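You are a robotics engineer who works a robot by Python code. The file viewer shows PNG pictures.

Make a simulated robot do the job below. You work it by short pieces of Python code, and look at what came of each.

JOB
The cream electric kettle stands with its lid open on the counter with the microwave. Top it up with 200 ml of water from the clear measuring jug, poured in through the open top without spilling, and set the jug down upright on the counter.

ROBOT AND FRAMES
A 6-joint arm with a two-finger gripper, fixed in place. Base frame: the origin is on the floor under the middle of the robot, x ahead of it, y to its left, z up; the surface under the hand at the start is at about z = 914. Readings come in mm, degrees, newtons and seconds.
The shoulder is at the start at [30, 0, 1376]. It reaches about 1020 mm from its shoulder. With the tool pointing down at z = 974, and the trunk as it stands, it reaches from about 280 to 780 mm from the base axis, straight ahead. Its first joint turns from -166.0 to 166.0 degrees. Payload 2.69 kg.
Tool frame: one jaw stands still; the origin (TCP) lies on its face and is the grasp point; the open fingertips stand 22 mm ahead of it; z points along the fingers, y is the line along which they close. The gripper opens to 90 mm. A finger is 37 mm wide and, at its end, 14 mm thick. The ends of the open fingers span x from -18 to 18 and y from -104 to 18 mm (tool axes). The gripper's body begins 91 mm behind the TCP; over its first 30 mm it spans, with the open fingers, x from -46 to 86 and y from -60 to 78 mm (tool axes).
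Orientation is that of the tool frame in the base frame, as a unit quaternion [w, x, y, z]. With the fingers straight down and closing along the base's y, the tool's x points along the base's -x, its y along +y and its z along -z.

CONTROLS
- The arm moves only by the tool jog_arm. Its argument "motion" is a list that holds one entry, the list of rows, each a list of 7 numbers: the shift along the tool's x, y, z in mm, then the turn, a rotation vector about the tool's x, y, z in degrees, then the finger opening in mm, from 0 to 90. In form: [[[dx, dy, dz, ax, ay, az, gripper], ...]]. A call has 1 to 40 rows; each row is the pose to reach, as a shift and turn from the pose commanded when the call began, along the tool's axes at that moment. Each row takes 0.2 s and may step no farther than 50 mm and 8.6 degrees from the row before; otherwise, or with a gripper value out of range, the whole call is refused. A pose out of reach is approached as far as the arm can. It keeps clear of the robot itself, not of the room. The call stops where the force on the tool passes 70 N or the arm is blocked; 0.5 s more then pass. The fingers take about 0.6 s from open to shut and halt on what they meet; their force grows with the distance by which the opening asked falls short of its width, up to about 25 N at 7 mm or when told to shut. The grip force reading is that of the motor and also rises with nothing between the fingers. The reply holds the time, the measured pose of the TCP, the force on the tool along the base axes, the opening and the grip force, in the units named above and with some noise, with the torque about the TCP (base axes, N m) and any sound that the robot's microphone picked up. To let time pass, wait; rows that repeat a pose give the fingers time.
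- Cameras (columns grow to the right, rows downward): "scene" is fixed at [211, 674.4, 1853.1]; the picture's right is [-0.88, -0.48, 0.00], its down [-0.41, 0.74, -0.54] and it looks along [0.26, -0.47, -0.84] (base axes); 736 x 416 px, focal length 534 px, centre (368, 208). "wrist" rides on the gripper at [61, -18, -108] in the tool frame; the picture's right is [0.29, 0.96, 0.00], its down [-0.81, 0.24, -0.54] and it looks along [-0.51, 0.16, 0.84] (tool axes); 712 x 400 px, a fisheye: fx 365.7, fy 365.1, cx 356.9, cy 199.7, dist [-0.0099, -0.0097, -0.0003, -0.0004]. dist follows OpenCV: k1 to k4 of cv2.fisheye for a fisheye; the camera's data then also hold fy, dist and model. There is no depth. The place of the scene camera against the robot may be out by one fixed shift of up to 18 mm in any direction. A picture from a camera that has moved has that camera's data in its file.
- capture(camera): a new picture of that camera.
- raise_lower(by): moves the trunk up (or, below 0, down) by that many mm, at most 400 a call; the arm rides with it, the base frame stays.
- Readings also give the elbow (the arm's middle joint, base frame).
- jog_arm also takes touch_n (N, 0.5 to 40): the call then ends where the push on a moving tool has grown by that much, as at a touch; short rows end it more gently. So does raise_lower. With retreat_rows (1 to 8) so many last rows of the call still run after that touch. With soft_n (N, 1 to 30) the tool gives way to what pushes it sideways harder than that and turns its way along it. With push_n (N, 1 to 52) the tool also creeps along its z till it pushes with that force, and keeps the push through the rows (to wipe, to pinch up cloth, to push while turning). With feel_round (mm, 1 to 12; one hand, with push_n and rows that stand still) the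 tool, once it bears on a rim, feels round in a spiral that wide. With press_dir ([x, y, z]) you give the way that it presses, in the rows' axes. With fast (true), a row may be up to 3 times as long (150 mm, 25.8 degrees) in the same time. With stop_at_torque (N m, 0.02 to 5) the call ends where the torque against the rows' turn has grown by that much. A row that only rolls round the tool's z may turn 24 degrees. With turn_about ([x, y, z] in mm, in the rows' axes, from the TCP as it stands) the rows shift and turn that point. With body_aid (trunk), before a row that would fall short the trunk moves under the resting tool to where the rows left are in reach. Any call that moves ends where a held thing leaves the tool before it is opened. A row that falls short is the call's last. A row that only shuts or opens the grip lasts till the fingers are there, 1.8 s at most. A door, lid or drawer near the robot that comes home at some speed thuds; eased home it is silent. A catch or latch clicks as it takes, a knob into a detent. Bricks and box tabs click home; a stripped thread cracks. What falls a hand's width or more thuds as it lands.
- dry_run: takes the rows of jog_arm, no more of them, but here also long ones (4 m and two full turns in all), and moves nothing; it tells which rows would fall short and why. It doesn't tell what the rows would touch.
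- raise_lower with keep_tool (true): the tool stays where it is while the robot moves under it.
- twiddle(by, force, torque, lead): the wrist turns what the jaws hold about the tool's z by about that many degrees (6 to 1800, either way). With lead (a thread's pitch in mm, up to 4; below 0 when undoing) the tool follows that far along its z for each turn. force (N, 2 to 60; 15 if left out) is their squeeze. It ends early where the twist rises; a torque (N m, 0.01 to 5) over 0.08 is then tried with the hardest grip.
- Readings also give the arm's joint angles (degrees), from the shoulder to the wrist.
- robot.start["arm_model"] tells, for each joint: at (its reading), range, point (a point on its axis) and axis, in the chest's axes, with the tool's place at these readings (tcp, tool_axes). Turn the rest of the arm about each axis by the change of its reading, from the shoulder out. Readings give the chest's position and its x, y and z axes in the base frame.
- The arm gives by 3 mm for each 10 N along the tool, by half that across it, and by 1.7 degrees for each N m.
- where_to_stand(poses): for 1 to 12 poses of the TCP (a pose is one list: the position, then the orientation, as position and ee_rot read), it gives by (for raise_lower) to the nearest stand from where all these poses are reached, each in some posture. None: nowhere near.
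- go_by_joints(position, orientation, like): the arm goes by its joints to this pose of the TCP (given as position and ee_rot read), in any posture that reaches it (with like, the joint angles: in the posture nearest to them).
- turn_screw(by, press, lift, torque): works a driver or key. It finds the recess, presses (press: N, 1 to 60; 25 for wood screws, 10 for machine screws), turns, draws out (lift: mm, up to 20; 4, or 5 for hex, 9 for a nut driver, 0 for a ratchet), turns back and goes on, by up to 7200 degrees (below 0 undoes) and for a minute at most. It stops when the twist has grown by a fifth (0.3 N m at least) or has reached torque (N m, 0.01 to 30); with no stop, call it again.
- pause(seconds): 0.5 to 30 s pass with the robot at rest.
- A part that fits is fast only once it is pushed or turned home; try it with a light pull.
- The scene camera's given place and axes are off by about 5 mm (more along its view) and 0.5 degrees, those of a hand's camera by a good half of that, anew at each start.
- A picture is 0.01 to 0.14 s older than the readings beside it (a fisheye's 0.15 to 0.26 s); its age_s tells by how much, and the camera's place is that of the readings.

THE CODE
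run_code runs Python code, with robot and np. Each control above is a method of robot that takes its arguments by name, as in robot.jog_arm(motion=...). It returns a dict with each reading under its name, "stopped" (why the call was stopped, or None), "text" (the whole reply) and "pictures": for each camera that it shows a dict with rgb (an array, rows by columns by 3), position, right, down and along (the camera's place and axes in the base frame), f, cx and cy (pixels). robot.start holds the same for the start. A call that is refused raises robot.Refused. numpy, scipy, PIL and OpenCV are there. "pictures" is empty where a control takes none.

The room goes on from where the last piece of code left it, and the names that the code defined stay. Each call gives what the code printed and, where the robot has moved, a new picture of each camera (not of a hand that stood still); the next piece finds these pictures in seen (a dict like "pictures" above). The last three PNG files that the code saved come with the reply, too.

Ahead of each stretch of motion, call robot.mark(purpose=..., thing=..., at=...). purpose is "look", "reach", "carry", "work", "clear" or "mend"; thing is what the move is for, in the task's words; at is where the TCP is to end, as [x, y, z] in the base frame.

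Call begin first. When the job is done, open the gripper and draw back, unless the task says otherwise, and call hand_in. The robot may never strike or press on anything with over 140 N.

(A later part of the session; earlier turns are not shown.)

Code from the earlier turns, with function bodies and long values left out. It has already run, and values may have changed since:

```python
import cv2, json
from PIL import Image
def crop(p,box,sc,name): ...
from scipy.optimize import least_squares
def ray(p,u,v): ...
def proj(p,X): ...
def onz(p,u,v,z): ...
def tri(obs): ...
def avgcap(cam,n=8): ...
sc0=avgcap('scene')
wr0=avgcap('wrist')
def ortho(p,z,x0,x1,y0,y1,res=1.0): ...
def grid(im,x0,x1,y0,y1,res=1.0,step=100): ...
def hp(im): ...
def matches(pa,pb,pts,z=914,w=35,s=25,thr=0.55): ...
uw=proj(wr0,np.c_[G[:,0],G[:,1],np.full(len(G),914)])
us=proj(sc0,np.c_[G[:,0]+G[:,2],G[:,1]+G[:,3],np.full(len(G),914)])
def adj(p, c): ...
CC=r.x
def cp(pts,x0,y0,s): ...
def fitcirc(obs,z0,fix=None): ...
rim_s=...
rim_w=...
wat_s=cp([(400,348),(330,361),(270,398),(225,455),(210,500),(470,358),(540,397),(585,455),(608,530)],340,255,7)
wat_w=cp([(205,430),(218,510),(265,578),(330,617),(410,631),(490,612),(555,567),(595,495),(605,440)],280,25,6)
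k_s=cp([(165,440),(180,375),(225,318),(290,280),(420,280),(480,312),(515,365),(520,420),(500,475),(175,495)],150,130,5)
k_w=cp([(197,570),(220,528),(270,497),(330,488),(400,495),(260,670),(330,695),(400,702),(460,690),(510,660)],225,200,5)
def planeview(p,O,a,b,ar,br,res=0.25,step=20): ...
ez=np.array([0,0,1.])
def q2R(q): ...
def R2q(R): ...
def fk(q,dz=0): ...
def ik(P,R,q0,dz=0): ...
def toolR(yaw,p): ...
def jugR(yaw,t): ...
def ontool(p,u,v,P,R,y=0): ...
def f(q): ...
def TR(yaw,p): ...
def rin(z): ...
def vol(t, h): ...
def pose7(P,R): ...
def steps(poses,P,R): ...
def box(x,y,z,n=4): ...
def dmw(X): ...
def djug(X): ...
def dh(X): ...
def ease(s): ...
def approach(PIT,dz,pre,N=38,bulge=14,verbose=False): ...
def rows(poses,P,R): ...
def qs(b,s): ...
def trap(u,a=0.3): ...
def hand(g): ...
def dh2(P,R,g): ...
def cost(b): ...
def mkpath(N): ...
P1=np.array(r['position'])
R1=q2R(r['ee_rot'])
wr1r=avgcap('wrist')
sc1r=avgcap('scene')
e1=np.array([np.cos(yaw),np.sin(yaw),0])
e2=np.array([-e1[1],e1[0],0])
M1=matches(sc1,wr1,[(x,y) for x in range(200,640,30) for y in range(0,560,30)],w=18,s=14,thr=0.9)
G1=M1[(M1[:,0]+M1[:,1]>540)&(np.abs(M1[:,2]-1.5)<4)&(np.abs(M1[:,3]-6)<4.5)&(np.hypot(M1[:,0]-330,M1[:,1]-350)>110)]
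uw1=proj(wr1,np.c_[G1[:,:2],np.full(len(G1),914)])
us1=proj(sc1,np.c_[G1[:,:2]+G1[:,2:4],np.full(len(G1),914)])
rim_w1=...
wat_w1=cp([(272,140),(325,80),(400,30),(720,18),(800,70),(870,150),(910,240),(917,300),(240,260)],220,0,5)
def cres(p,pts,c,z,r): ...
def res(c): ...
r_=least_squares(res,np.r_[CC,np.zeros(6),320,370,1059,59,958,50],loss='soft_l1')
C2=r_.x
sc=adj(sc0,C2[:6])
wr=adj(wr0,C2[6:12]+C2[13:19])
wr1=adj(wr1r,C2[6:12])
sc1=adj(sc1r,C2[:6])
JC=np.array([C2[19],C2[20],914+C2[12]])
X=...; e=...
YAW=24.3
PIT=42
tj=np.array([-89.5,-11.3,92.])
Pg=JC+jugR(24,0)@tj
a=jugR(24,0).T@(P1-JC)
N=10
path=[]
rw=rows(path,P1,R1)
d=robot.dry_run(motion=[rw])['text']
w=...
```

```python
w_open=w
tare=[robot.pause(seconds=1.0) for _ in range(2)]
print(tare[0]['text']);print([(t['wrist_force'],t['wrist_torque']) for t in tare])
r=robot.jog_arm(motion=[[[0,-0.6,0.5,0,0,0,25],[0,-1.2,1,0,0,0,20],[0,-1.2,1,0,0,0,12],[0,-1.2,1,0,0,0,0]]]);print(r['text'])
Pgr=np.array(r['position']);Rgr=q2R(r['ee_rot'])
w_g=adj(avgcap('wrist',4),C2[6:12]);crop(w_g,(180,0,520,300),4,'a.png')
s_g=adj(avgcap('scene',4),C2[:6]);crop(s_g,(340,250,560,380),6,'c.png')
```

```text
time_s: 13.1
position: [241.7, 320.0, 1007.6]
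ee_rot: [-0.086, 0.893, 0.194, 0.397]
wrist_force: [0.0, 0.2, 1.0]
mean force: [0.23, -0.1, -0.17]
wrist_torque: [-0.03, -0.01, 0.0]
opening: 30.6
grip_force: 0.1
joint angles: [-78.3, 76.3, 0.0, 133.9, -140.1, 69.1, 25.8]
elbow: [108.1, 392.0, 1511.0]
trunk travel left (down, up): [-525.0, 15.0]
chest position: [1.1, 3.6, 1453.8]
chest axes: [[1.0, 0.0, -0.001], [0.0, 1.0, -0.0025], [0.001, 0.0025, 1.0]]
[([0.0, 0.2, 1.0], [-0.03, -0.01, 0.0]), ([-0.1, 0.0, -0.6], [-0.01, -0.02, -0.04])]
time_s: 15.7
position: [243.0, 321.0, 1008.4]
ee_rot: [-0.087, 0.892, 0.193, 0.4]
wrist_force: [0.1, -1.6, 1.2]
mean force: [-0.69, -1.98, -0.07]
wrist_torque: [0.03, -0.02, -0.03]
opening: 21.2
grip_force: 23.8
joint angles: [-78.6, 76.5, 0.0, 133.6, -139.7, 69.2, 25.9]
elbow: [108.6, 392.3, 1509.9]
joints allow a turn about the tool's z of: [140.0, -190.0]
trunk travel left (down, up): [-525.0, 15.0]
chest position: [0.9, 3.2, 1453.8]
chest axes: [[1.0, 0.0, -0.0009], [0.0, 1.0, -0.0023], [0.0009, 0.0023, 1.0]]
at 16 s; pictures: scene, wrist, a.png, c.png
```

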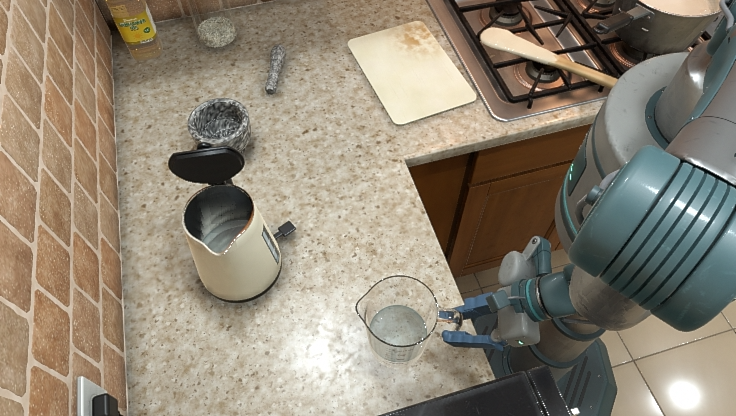

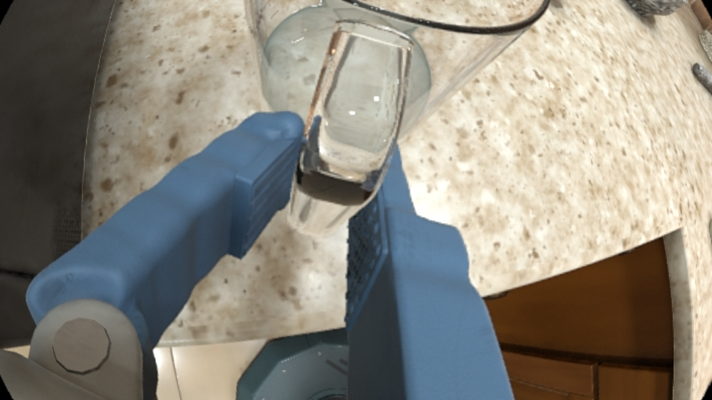

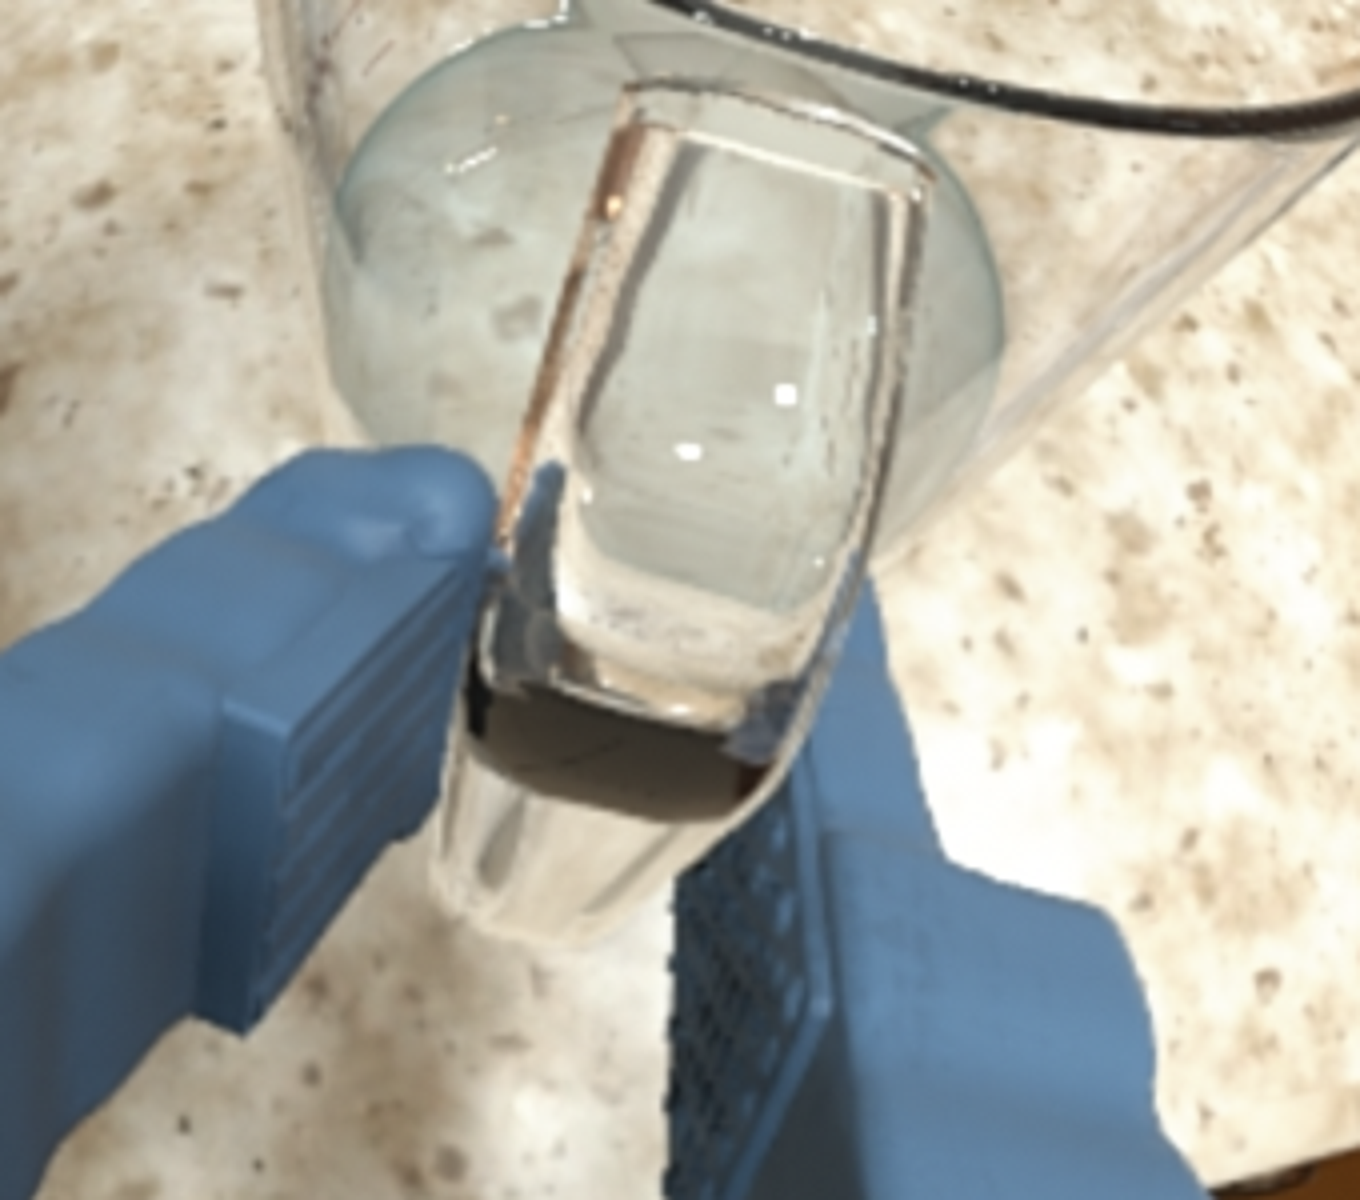

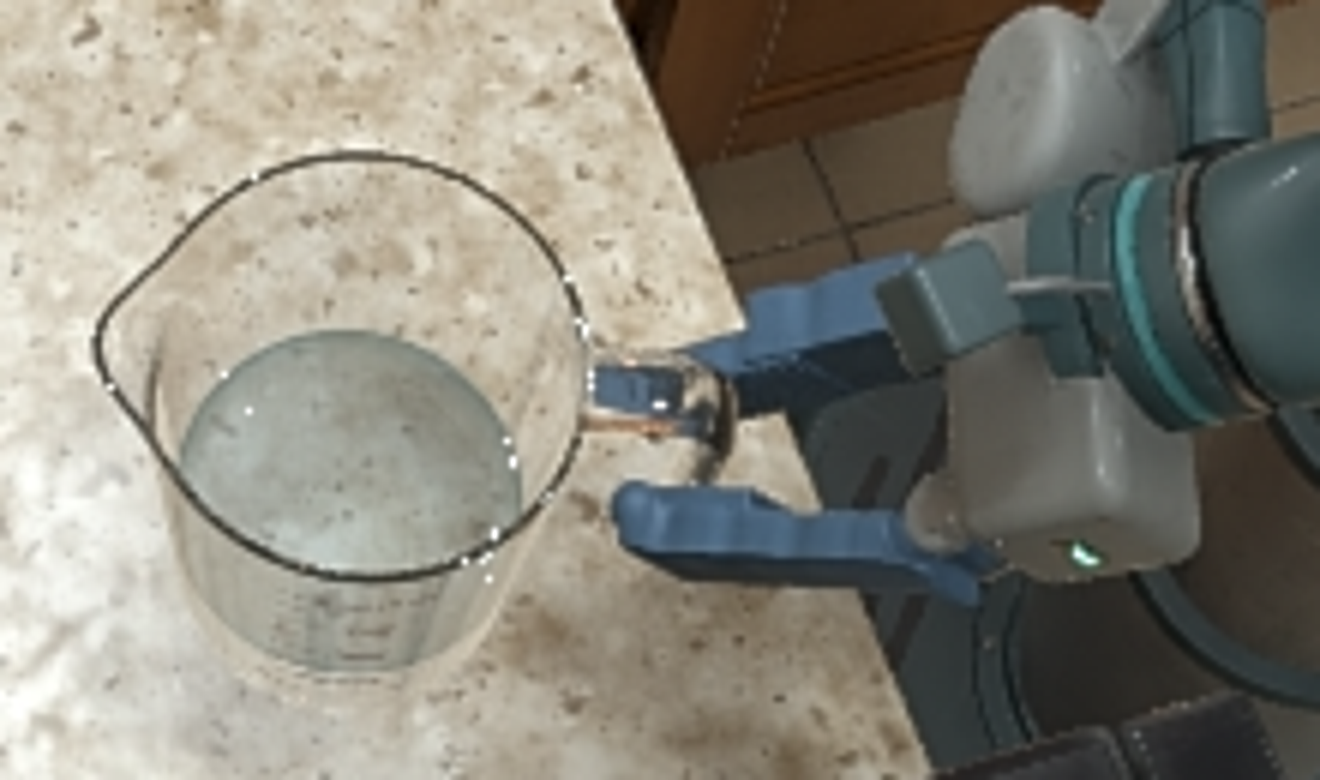

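```python
for a,b in [((750,490),(290,740)),((632,497),(450,490))]:
    X,e=tri([(s_g,*cp([a],340,250,6)[0]),(w_g,*cp([b],180,0,4)[0])]);print(Rgr.T@(X-Pgr),e)
print([t['mean force'] for t in tare])
robot.mark(purpose="carry",thing="clear measuring jug",at=[float(x) for x in Pgr+[0,0,20]])
path=[(Pgr+[0,0,20*ease(i/6)],Rgr,0) for i in range(1,7)]
r=robot.jog_arm(motion=[rows(path,Pgr,Rgr)]);print(r['text'])
r=robot.pause(seconds=1.5);print(r['mean force'],r['wrist_torque'])
w_l=adj(avgcap('wrist',2),C2[6:12]);crop(w_l,(180,0,520,300),4,'a.png')
s_l=adj(avgcap('scene',2),C2[:6]);crop(s_l,(340,250,560,380),6,'c.png')
```

```text
[ 13.71 -33.36 -30.49] [array([-0.1, -0.2]), array([-1. ,  0.8])]
[ 17.84 -29.79   4.06] [array([-0.1, -0.3]), array([-1.4,  0.6])]
[[0.23, -0.1, -0.17], [-0.22, 0.14, 0.33]]
time_s: 17.3
position: [243.7, 322.4, 1026.4]
ee_rot: [-0.084, 0.893, 0.193, 0.397]
wrist_force: [0.5, 0.2, -3.6]
wrist_torque: [-0.08, 0.16, -0.01]
opening: 21.2
grip_force: 23.2
joint angles: [-78.2, 73.2, 0.0, 136.0, -139.8, 68.4, 25.1]
elbow: [112.8, 388.0, 1533.7]
joints allow a turn about the tool's z of: [140.0, -190.0]
trunk travel left (down, up): [-525.0, 15.0]
chest position: [2.1, 4.3, 1453.1]
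chest axes: [[1.0, 0.0, -0.0012], [0.0, 1.0, -0.0027], [0.0012, 0.0027, 1.0]]
[0.1, 0.06, -2.72] [-0.13, 0.08, -0.05]
at 19 s; pictures: scene, wrist, a.png, c.png
```

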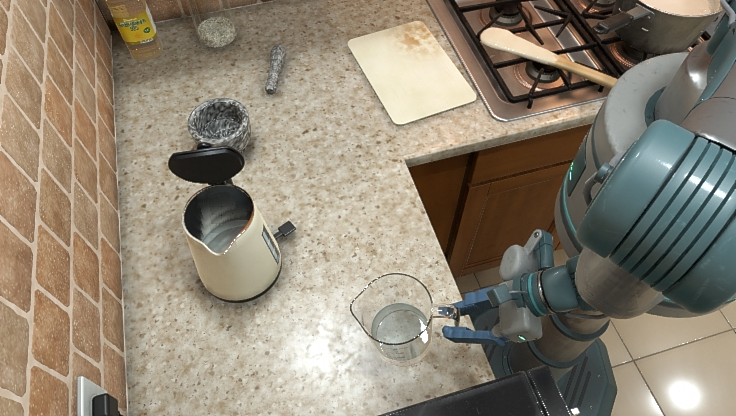

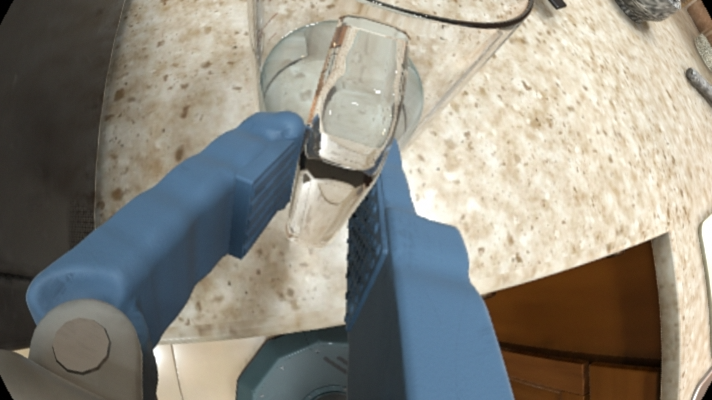

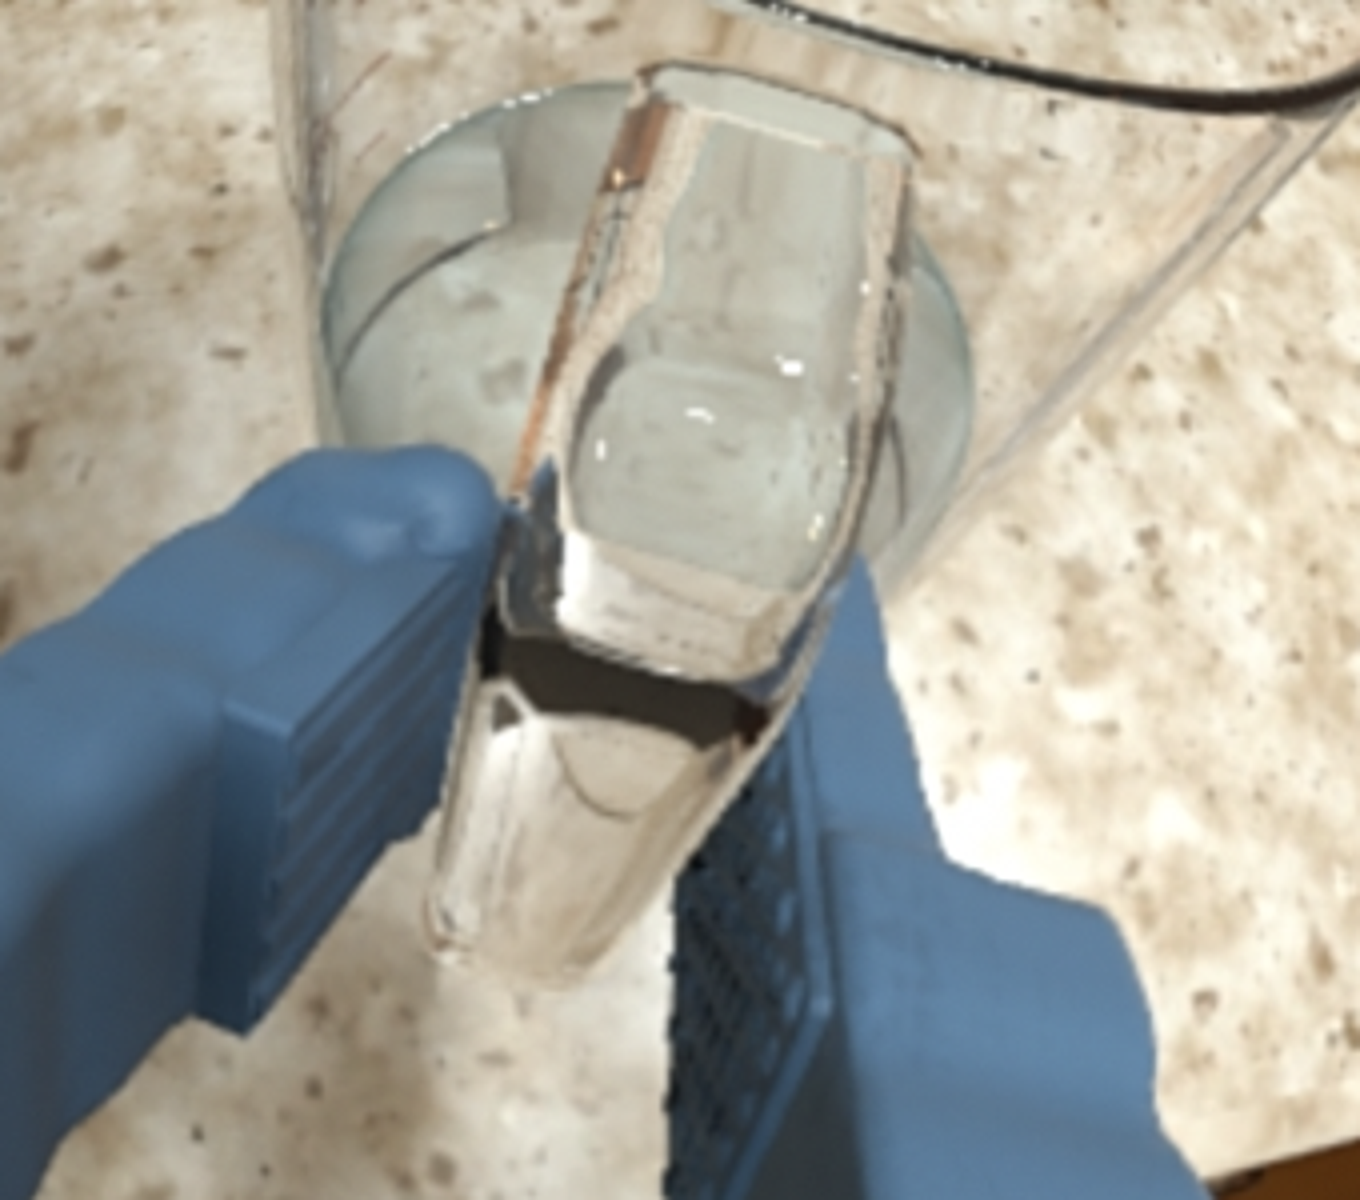

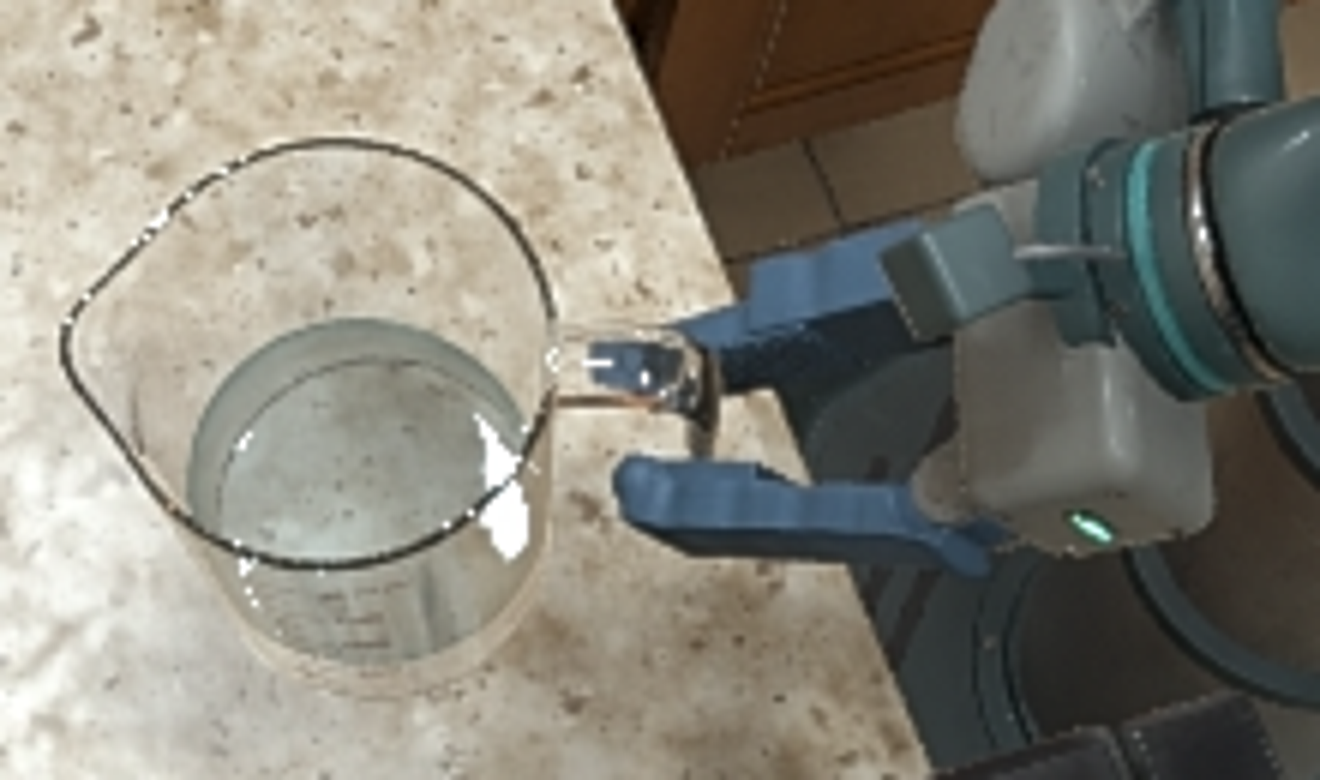

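```python
Pl=np.array(r['position']);Rl=q2R(r['ee_rot'])
def ontoolx(p,u,v,P,R,x):
    d=R.T@ray(p,u,v);o=R.T@(p['position']-P);return o+d*(x-o[0])/d[0]
for nm,uv,xs in [('heel top',(290,738),(13,15,17)),('heel low',(245,1037),(-13,-15,-17)),('front top',(468,560),(13,15,17)),('front low',(393,842),(-13,-15,-17)),('tip low',(432,815),(-15,-18)),('tip top',(497,500),(15,18))]:
    print(nm,[ontoolx(w_g,*cp([uv],180,0,4)[0],Pgr,Rgr,x).round(1) for x in xs])
J=lambda X:jugR(24,0).T@(X-JC)
for nm,a,b,c in [('wall L',(447,320),(625,90),(585,428)),('wall R',(682,375),(935,180),None),('corner mid',(455,790),(640,700),None),('corner mid2',(462,738),(645,650),None),('dark low',(445,852),(610,808),None),('end',(440,922),(520,945),None)]:
    ob=[(wr1,*cp([a],220,0,5)[0]),(w_g,*cp([b],180,0,4)[0])]
    X,e=tri(ob);print(nm,J(X),e)
crop(w_g,(220,100,330,270),7,'a.png')
Image.fromarray(np.hstack([planeview(p,JC-e2*11.3,e1,ez,(-120,-40),(60,160),0.125,10) for p in (w_g,wr1)])).save('b.png')
```

```text
heel top [array([ 13. , -33.4, -28.8]), array([ 15. , -32.9, -31.8]), array([ 17. , -32.4, -34.9])]
heel low [array([-13. , -33.9, -28.9]), array([-15. , -34.2, -26.9]), array([-17. , -34.6, -24.9])]
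front top [array([ 13. , -26.6,   3. ]), array([ 15. , -26.4,  -1.3]), array([ 17. , -26.2,  -5.7])]
front low [array([-13. , -27.6,  -1.1]), array([-15. , -27.8,   1.6]), array([-17. , -28. ,   4.4])]
tip low [array([-15. , -25.1,   7.2]), array([-18. , -25.2,  11.5])]
tip top [array([ 15. , -25.9,  12.1]), array([ 18. , -25.6,   4.8])]
wall L [-60.7   10.37 140.9 ] [array([-2.6, -0.9]), array([4.4, 1.7])]
wall R [-59.04 -10.36 139.01] [array([-1.7, -1.3]), array([2.8, 2.2])]
corner mid [-97.12  -0.36 130.46] [array([-2.4, -2.2]), array([4.4, 4. ])]
corner mid2 [-91.57  -0.16 124.95] [array([-1.7, -1.5]), array([3.1, 2.7])]
dark low [-100.15   -1.04  116.64] [array([-1.8, -2.1]), array([3.2, 3.6])]
end [-92.    -2.92   2.68] [array([-1.5, -2. ]), array([2.1, 2.7])]
at 19 s; pictures: a.png, b.png
```

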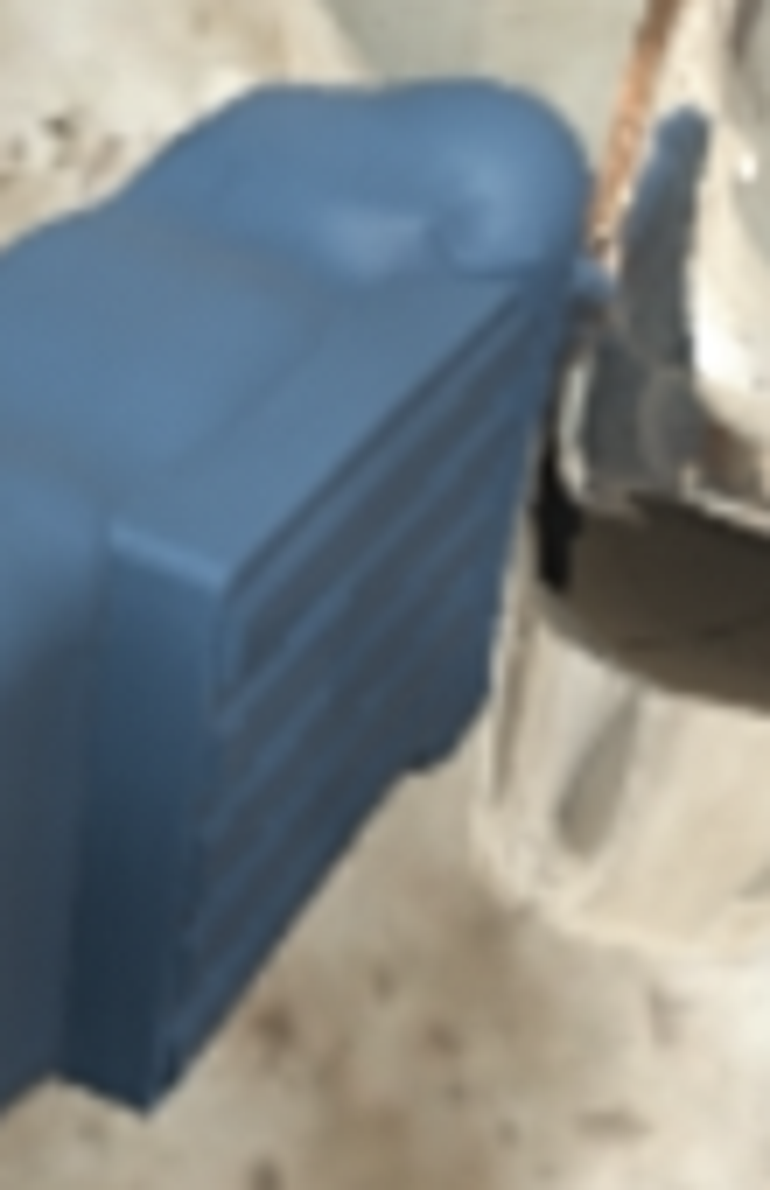

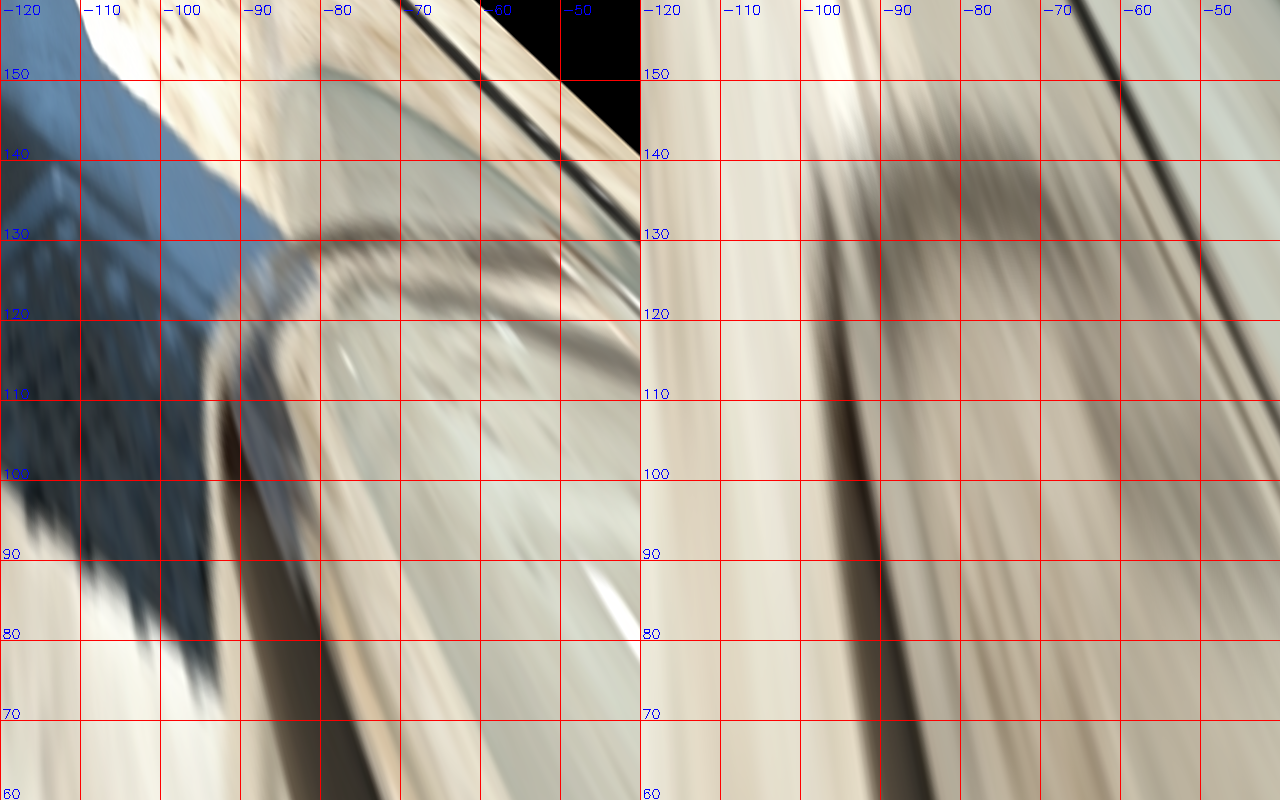

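```python
tj2=np.array([-89.2,-11.6,128.3]);PIT=44
K=np.array([653.5,378,1109.]);lip=np.array([71,0,143.5])
for ph in (-15,-25,-35):
    qq=r['joint angles']
    full=[(JC+jugR(24,0)@tj2,TR(YAW,PIT),0),(JC+jugR(24,0)@tj2+[0,0,25],TR(YAW,PIT),0),(JC+jugR(24,0)@tj2+[40,20,100],TR(15,PIT+15),0),(JC+jugR(24,0)@tj2+[130,70,200],TR(-5,PIT+25),0)]
    for t in (40,55,65,70,73,76,79,82):
        L=K+[0,0,26]-22*jugR(ph,0)[:,0]
        if t<50: L=L+(50-t)/50*(np.array([0,0,20])-90*jugR(ph,0)[:,0])
        full.append((L+jugR(ph,t)@(tj2-lip),TR(ph,PIT+t),0))
    for p,R,g in full:
        qq,e=ik(p,R,qq,77);print('  ',p.round(),qq.round(),round(e))
    print(ph,len(full),robot.dry_run(motion=[rows(full,Pl,Rl)])['text'])
```

```text
[ 242.  321. 1043.] [ -77.   70.    0.  138. -141.   65.   24.] 0
   [ 242.  321. 1068.] [ -77.   65.    0.  140. -140.   64.   23.] 0
   [ 282.  341. 1143.] [ -67.   43.    0.  138. -130.   32.    2.] 0
   [ 372.  391. 1243.] [-57.  33.   0. 117. -45.  27. -77.] 0
   [ 484.  411. 1230.] [ -44.   45.    0.   92.   -8.   40. -115.] 0
   [ 528.  399. 1258.] [ -36.   50.    0.   76.    8.   59. -133.] 0
   [ 551.  394. 1274.] [ -32.   56.    0.   64.   14.   74. -138.] 0
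   [ 563.  390. 1280.] [ -30.   60.    0.   56.   17.   82. -140.] 0
   [ 570.  388. 1284.] [ -29.   63.    0.   50.   18.   87. -140.] 0
   [ 578.  386. 1287.] [ -28.   66.    0.   44.   20.   93. -140.] 0
   [ 585.  384. 1289.] [ -27.   70.    0.   36.   22.   99. -139.] 0
   [ 593.  382. 1292.] [ -26.   77.    0.   23.   24.  107. -137.] 0
-15 12 every row is in reach
   [ 242.  321. 1043.] [ -77.   70.    0.  138. -141.   65.   24.] 0
   [ 242.  321. 1068.] [ -77.   65.    0.  140. -140.   64.   23.] 0
   [ 282.  341. 1143.] [ -67.   43.    0.  138. -130.   32.    2.] 0
   [ 372.  391. 1243.] [-57.  33.   0. 117. -45.  27. -77.] 0
   [ 492.  440. 1230.] [ -46.   48.    0.   85.   -8.   45. -104.] 0
   [ 534.  421. 1258.] [ -37.   52.    0.   73.    9.   60. -123.] 0
   [ 555.  411. 1274.] [ -32.   56.    0.   63.   17.   72. -129.] 0
   [ 566.  406. 1280.] [ -30.   59.    0.   57.   20.   79. -131.] 0
   [ 573.  403. 1284.] [ -29.   62.    0.   52.   22.   83. -132.] 0
   [ 580.  399. 1287.] [ -28.   64.    0.   47.   24.   88. -132.] 0
   [ 587.  396. 1289.] [ -27.   67.    0.   42.   25.   93. -132.] 0
   [ 595.  393. 1292.] [ -26.   71.    0.   35.   27.   98. -131.] 0
-25 12 every row is in reach
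   [ 242.  321. 1043.] [ -77.   70.    0.  138. -141.   65.   24.] 0
   [ 242.  321. 1068.] [ -77.   65.    0.  140. -140.   64.   23.] 0
   [ 282.  341. 1143.] [ -67.   43.    0.  138. -130.   32.    2.] 0
   [ 372.  391. 1243.] [-57.  33.   0. 117. -45.  27. -77.] 0
   [ 506.  467. 1230.] [-47.  52.   0.  76.  -8.  51. -94.] 0
   [ 543.  441. 1258.] [ -38.   54.    0.   69.   10.   60. -112.] 0
   [ 562.  428. 1274.] [ -33.   57.    0.   62.   19.   70. -120.] 0
   [ 572.  421. 1280.] [ -30.   59.    0.   57.   22.   75. -123.] 0
   [ 579.  416. 1284.] [ -29.   61.    0.   54.   25.   79. -124.] 0
   [ 585.  412. 1287.] [ -28.   63.    0.   51.   27.   82. -125.] 0
   [ 592.  407. 1289.] [ -27.   65.    0.   47.   29.   86. -125.] 0
   [ 598.  403. 1292.] [ -25.   67.    0.   43.   31.   90. -125.] 0
-35 12 every row is in reach
at 19 s; pictures: scene, wrist
```

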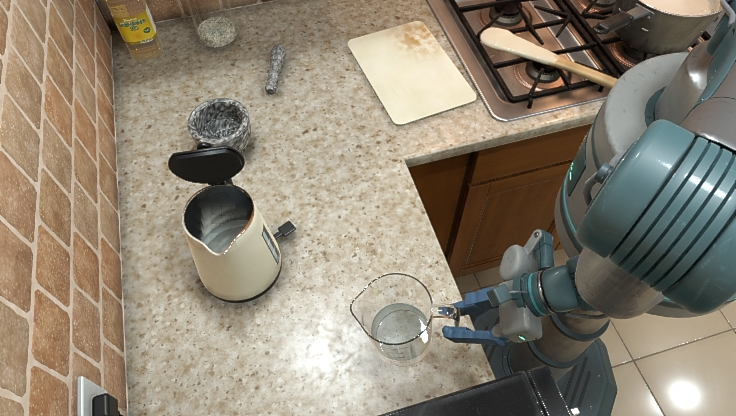

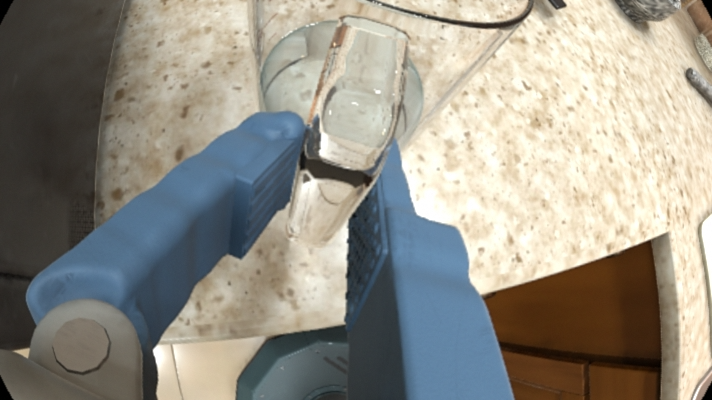

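```python
Pg2=JC+jugR(24,0)@tj2
robot.mark(purpose="mend",thing="clear measuring jug",at=[float(x) for x in Pg2])
path=[(Pl+(Pgr+[0,0,-1.5]-Pl)*ease(i/6),Rl,0) for i in range(1,7)]
Pd=path[-1][0]
path+=[(Pd,Rl,32)]
for i in range(1,8):
    u=i/7;s=ease(u)
    path.append((Pd+(Pg2-Pd)*s-e2*(2.5*np.sin(np.pi*u)**0.5+0.8*s),TR(YAW,42+2*s),32))
r=robot.jog_arm(motion=[rows(path,Pl,Rl)]);print(r['text']);print(J(np.array(r['position'])))
P2=np.array(r['position']);R2=q2R(r['ee_rot'])
w2r=avgcap('wrist',4);w2=adj(w2r,C2[6:12]);s2=adj(avgcap('scene',4),C2[:6])
TH=np.linspace(0,2*np.pi,121)
def circ(r,z): return np.c_[r*np.cos(TH),r*np.sin(TH),np.full(len(TH),z)]
def overlay(p,box,s,curves,name=None):
    im=np.array(Image.fromarray(p['rgb']).crop(box).resize(((box[2]-box[0])*s,(box[3]-box[1])*s),Image.BICUBIC))
    for X,col in curves:
        for u,v in (proj(p,X)+.5-box[:2])*s:
            if abs(u)<1e4 and abs(v)<1e4: cv2.circle(im,(int(round(u)),int(round(v))),1,col,-1)
    if name: Image.fromarray(im).save(name)
    return im
cur=[(JC+circ(58.7,144.25),(255,0,0)),(JC+circ(49.7,44.4),(0,0,255))]
overlay(w2,(180,0,580,300),3,cur,'a.png');overlay(s2,(340,250,560,380),6,cur,'c.png');
```

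```text
time_s: 22.3
position: [241.6, 320.6, 1043.7]
ee_rot: [-0.082, 0.898, 0.193, 0.387]
wrist_force: [-0.5, -0.9, -0.6]
wrist_torque: [-0.04, 0.03, 0.02]
opening: 32.0
grip_force: 0.1
joint angles: [-77.9, 69.9, 0.0, 138.2, -140.1, 66.2, 24.5]
elbow: [111.8, 385.5, 1557.5]
joints allow a turn about the tool's z of: [140.0, -190.0]
trunk travel left (down, up): [-525.0, 15.0]
chest position: [1.8, 4.0, 1453.1]
chest axes: [[1.0, 0.0, -0.001], [0.0, 1.0, -0.0025], [0.001, 0.0025, 1.0]]
[-90.11 -12.09 129.39]
at 22 s; pictures: scene, wrist, a.png, c.png
```

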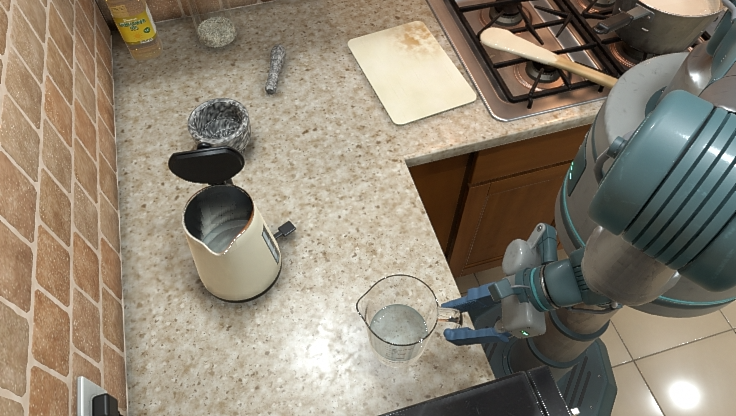

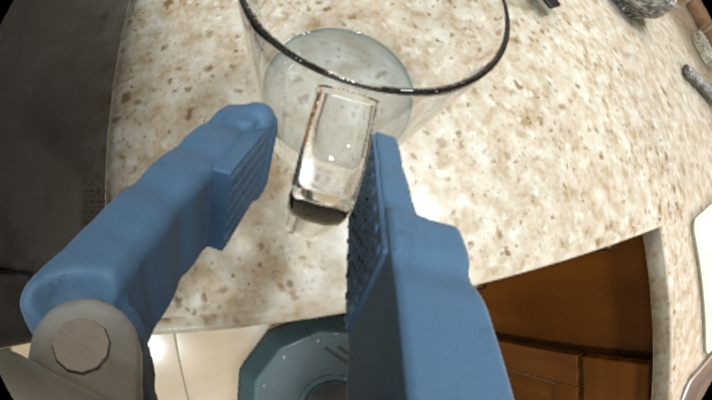

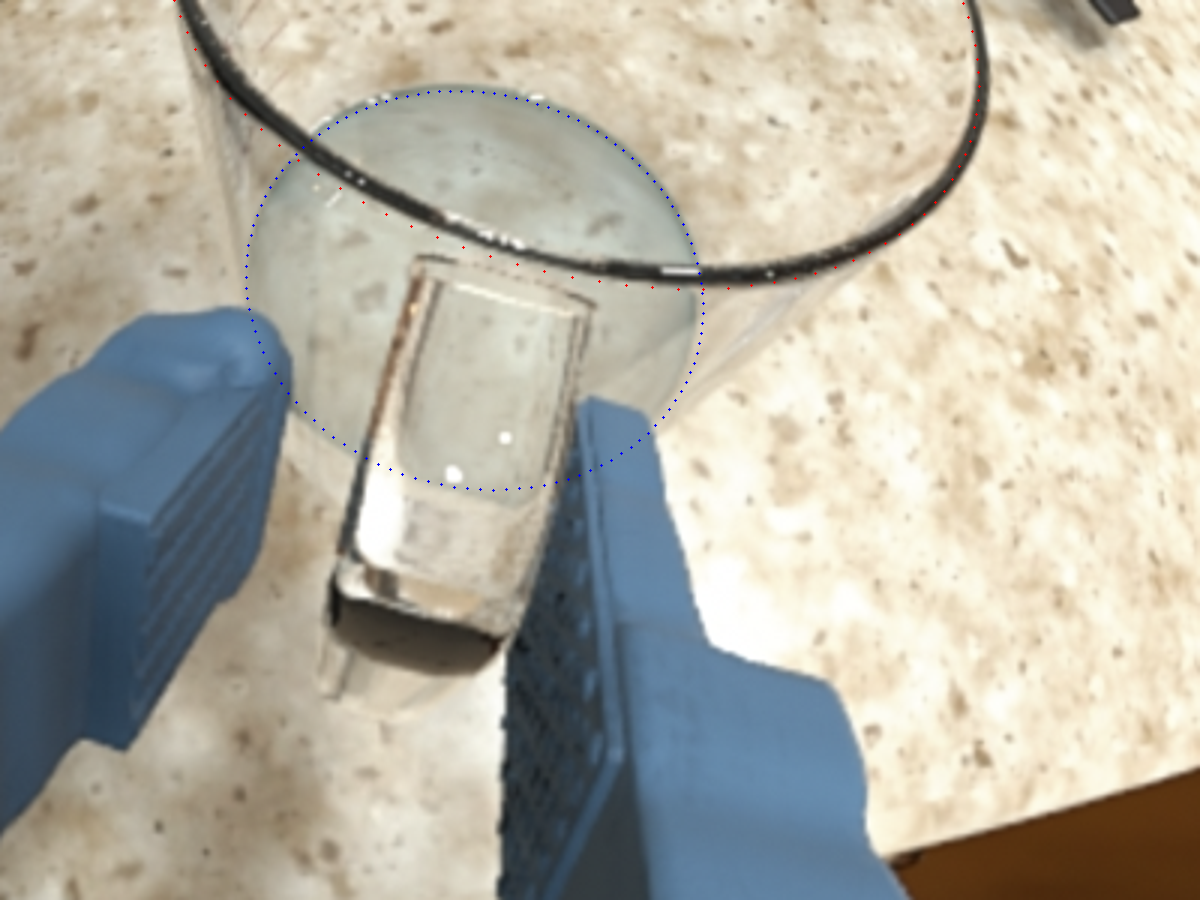

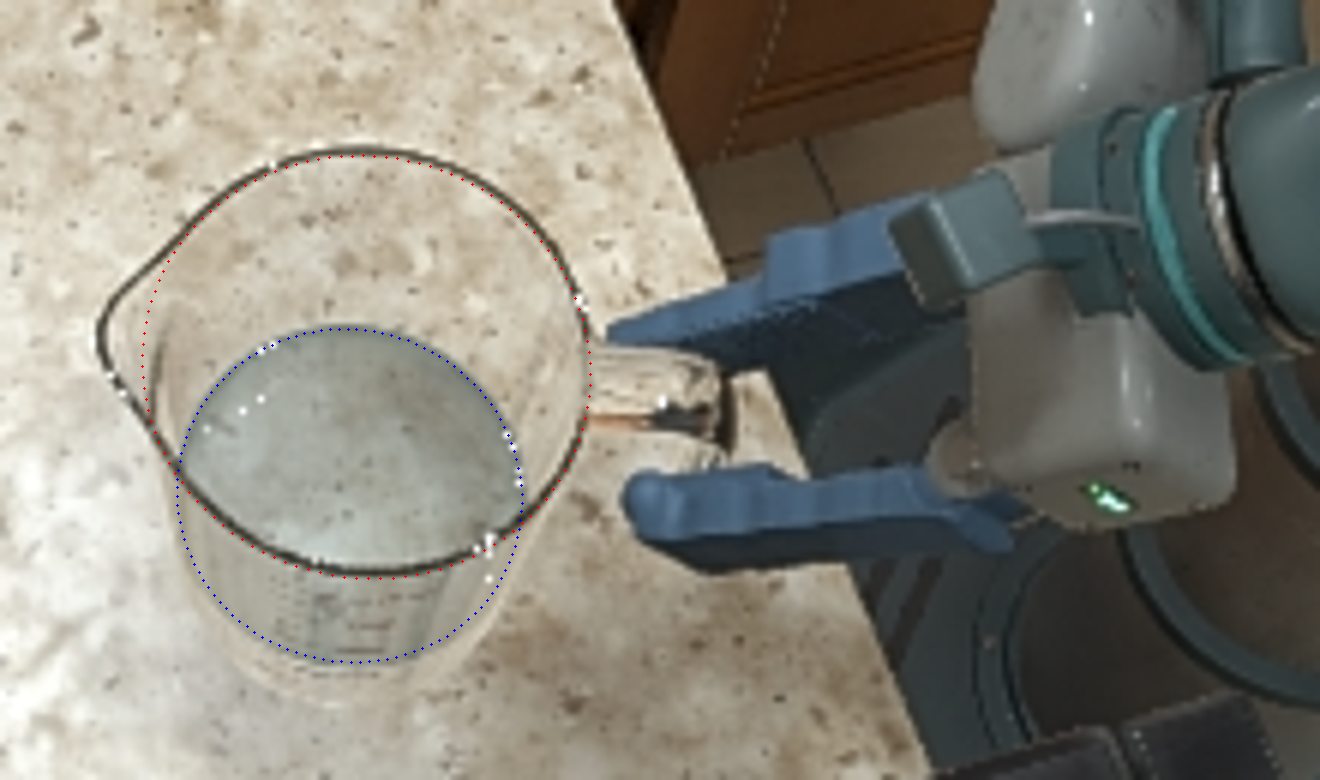

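```python
r=robot.jog_arm(motion=[[[0,0,1,0,0,0,26],[0,0,2,0,0,0,21],[0,0,2,0,0,0,0]]]);print(r['text'])
Pgr=np.array(r['position']);Rgr=q2R(r['ee_rot']);print(J(Pgr))
w_gr=avgcap('wrist',4);w_g=adj(w_gr,C2[6:12]);s_g=adj(avgcap('scene',4),C2[:6])
robot.mark(purpose="carry",thing="clear measuring jug",at=[float(x) for x in Pgr+[0,0,25]])
path=[(Pgr+[0,0,25*ease(i/6)],Rgr,0) for i in range(1,7)]
r=robot.jog_arm(motion=[rows(path,Pgr,Rgr)]);print(r['text'])
w_l0=adj(avgcap('wrist',1),C2[6:12])
r=robot.pause(seconds=2);print(r['mean force'],r['wrist_torque'])
Pl=np.array(r['position']);Rl=q2R(r['ee_rot'])
w_l=adj(avgcap('wrist',2),C2[6:12]);s_l=adj(avgcap('scene',2),C2[:6])
Image.fromarray(np.hstack([overlay(p,(220,0,530,260),2,[]) for p in (w_g,w_l0,w_l)])).save('a.png')
Image.fromarray(np.hstack([overlay(p,(340,250,500,380),5,[]) for p in (s_g,s_l)])).save('c.png')
```

```text
time_s: 23.9
position: [243.0, 320.1, 1040.4]
ee_rot: [-0.083, 0.899, 0.194, 0.385]
wrist_force: [-0.7, -1.3, 0.0]
wrist_torque: [0.0, 0.05, 0.02]
opening: 20.9
grip_force: 24.4
joint angles: [-77.5, 70.0, 0.0, 138.1, -140.7, 66.1, 24.4]
elbow: [114.0, 386.0, 1559.4]
joints allow a turn about the tool's z of: [140.0, -190.0]
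trunk travel left (down, up): [-525.0, 15.0]
chest position: [1.2, 3.0, 1452.3]
chest axes: [[1.0, 0.0, -0.001], [0.0, 1.0, -0.0023], [0.001, 0.0023, 1.0]]
[-89.04 -13.11 126.09]
time_s: 25.4
position: [243.0, 321.8, 1066.3]
ee_rot: [-0.081, 0.9, 0.193, 0.382]
wrist_force: [-0.2, -0.2, -3.7]
wrist_torque: [-0.1, 0.09, 0.0]
opening: 20.9
grip_force: 24.2
joint angles: [-77.4, 65.6, 0.0, 140.9, -140.3, 64.7, 23.3]
elbow: [112.8, 375.2, 1585.6]
joints allow a turn about the tool's z of: [140.0, -190.0]
trunk travel left (down, up): [-525.0, 15.0]
chest position: [1.5, 3.5, 1452.3]
chest axes: [[1.0, 0.0, -0.0012], [0.0, 1.0, -0.0027], [0.0012, 0.0027, 1.0]]
[0.05, 0.06, -3.08] [-0.07, 0.1, -0.04]
at 27 s; pictures: scene, wrist, a.png, c.png
```

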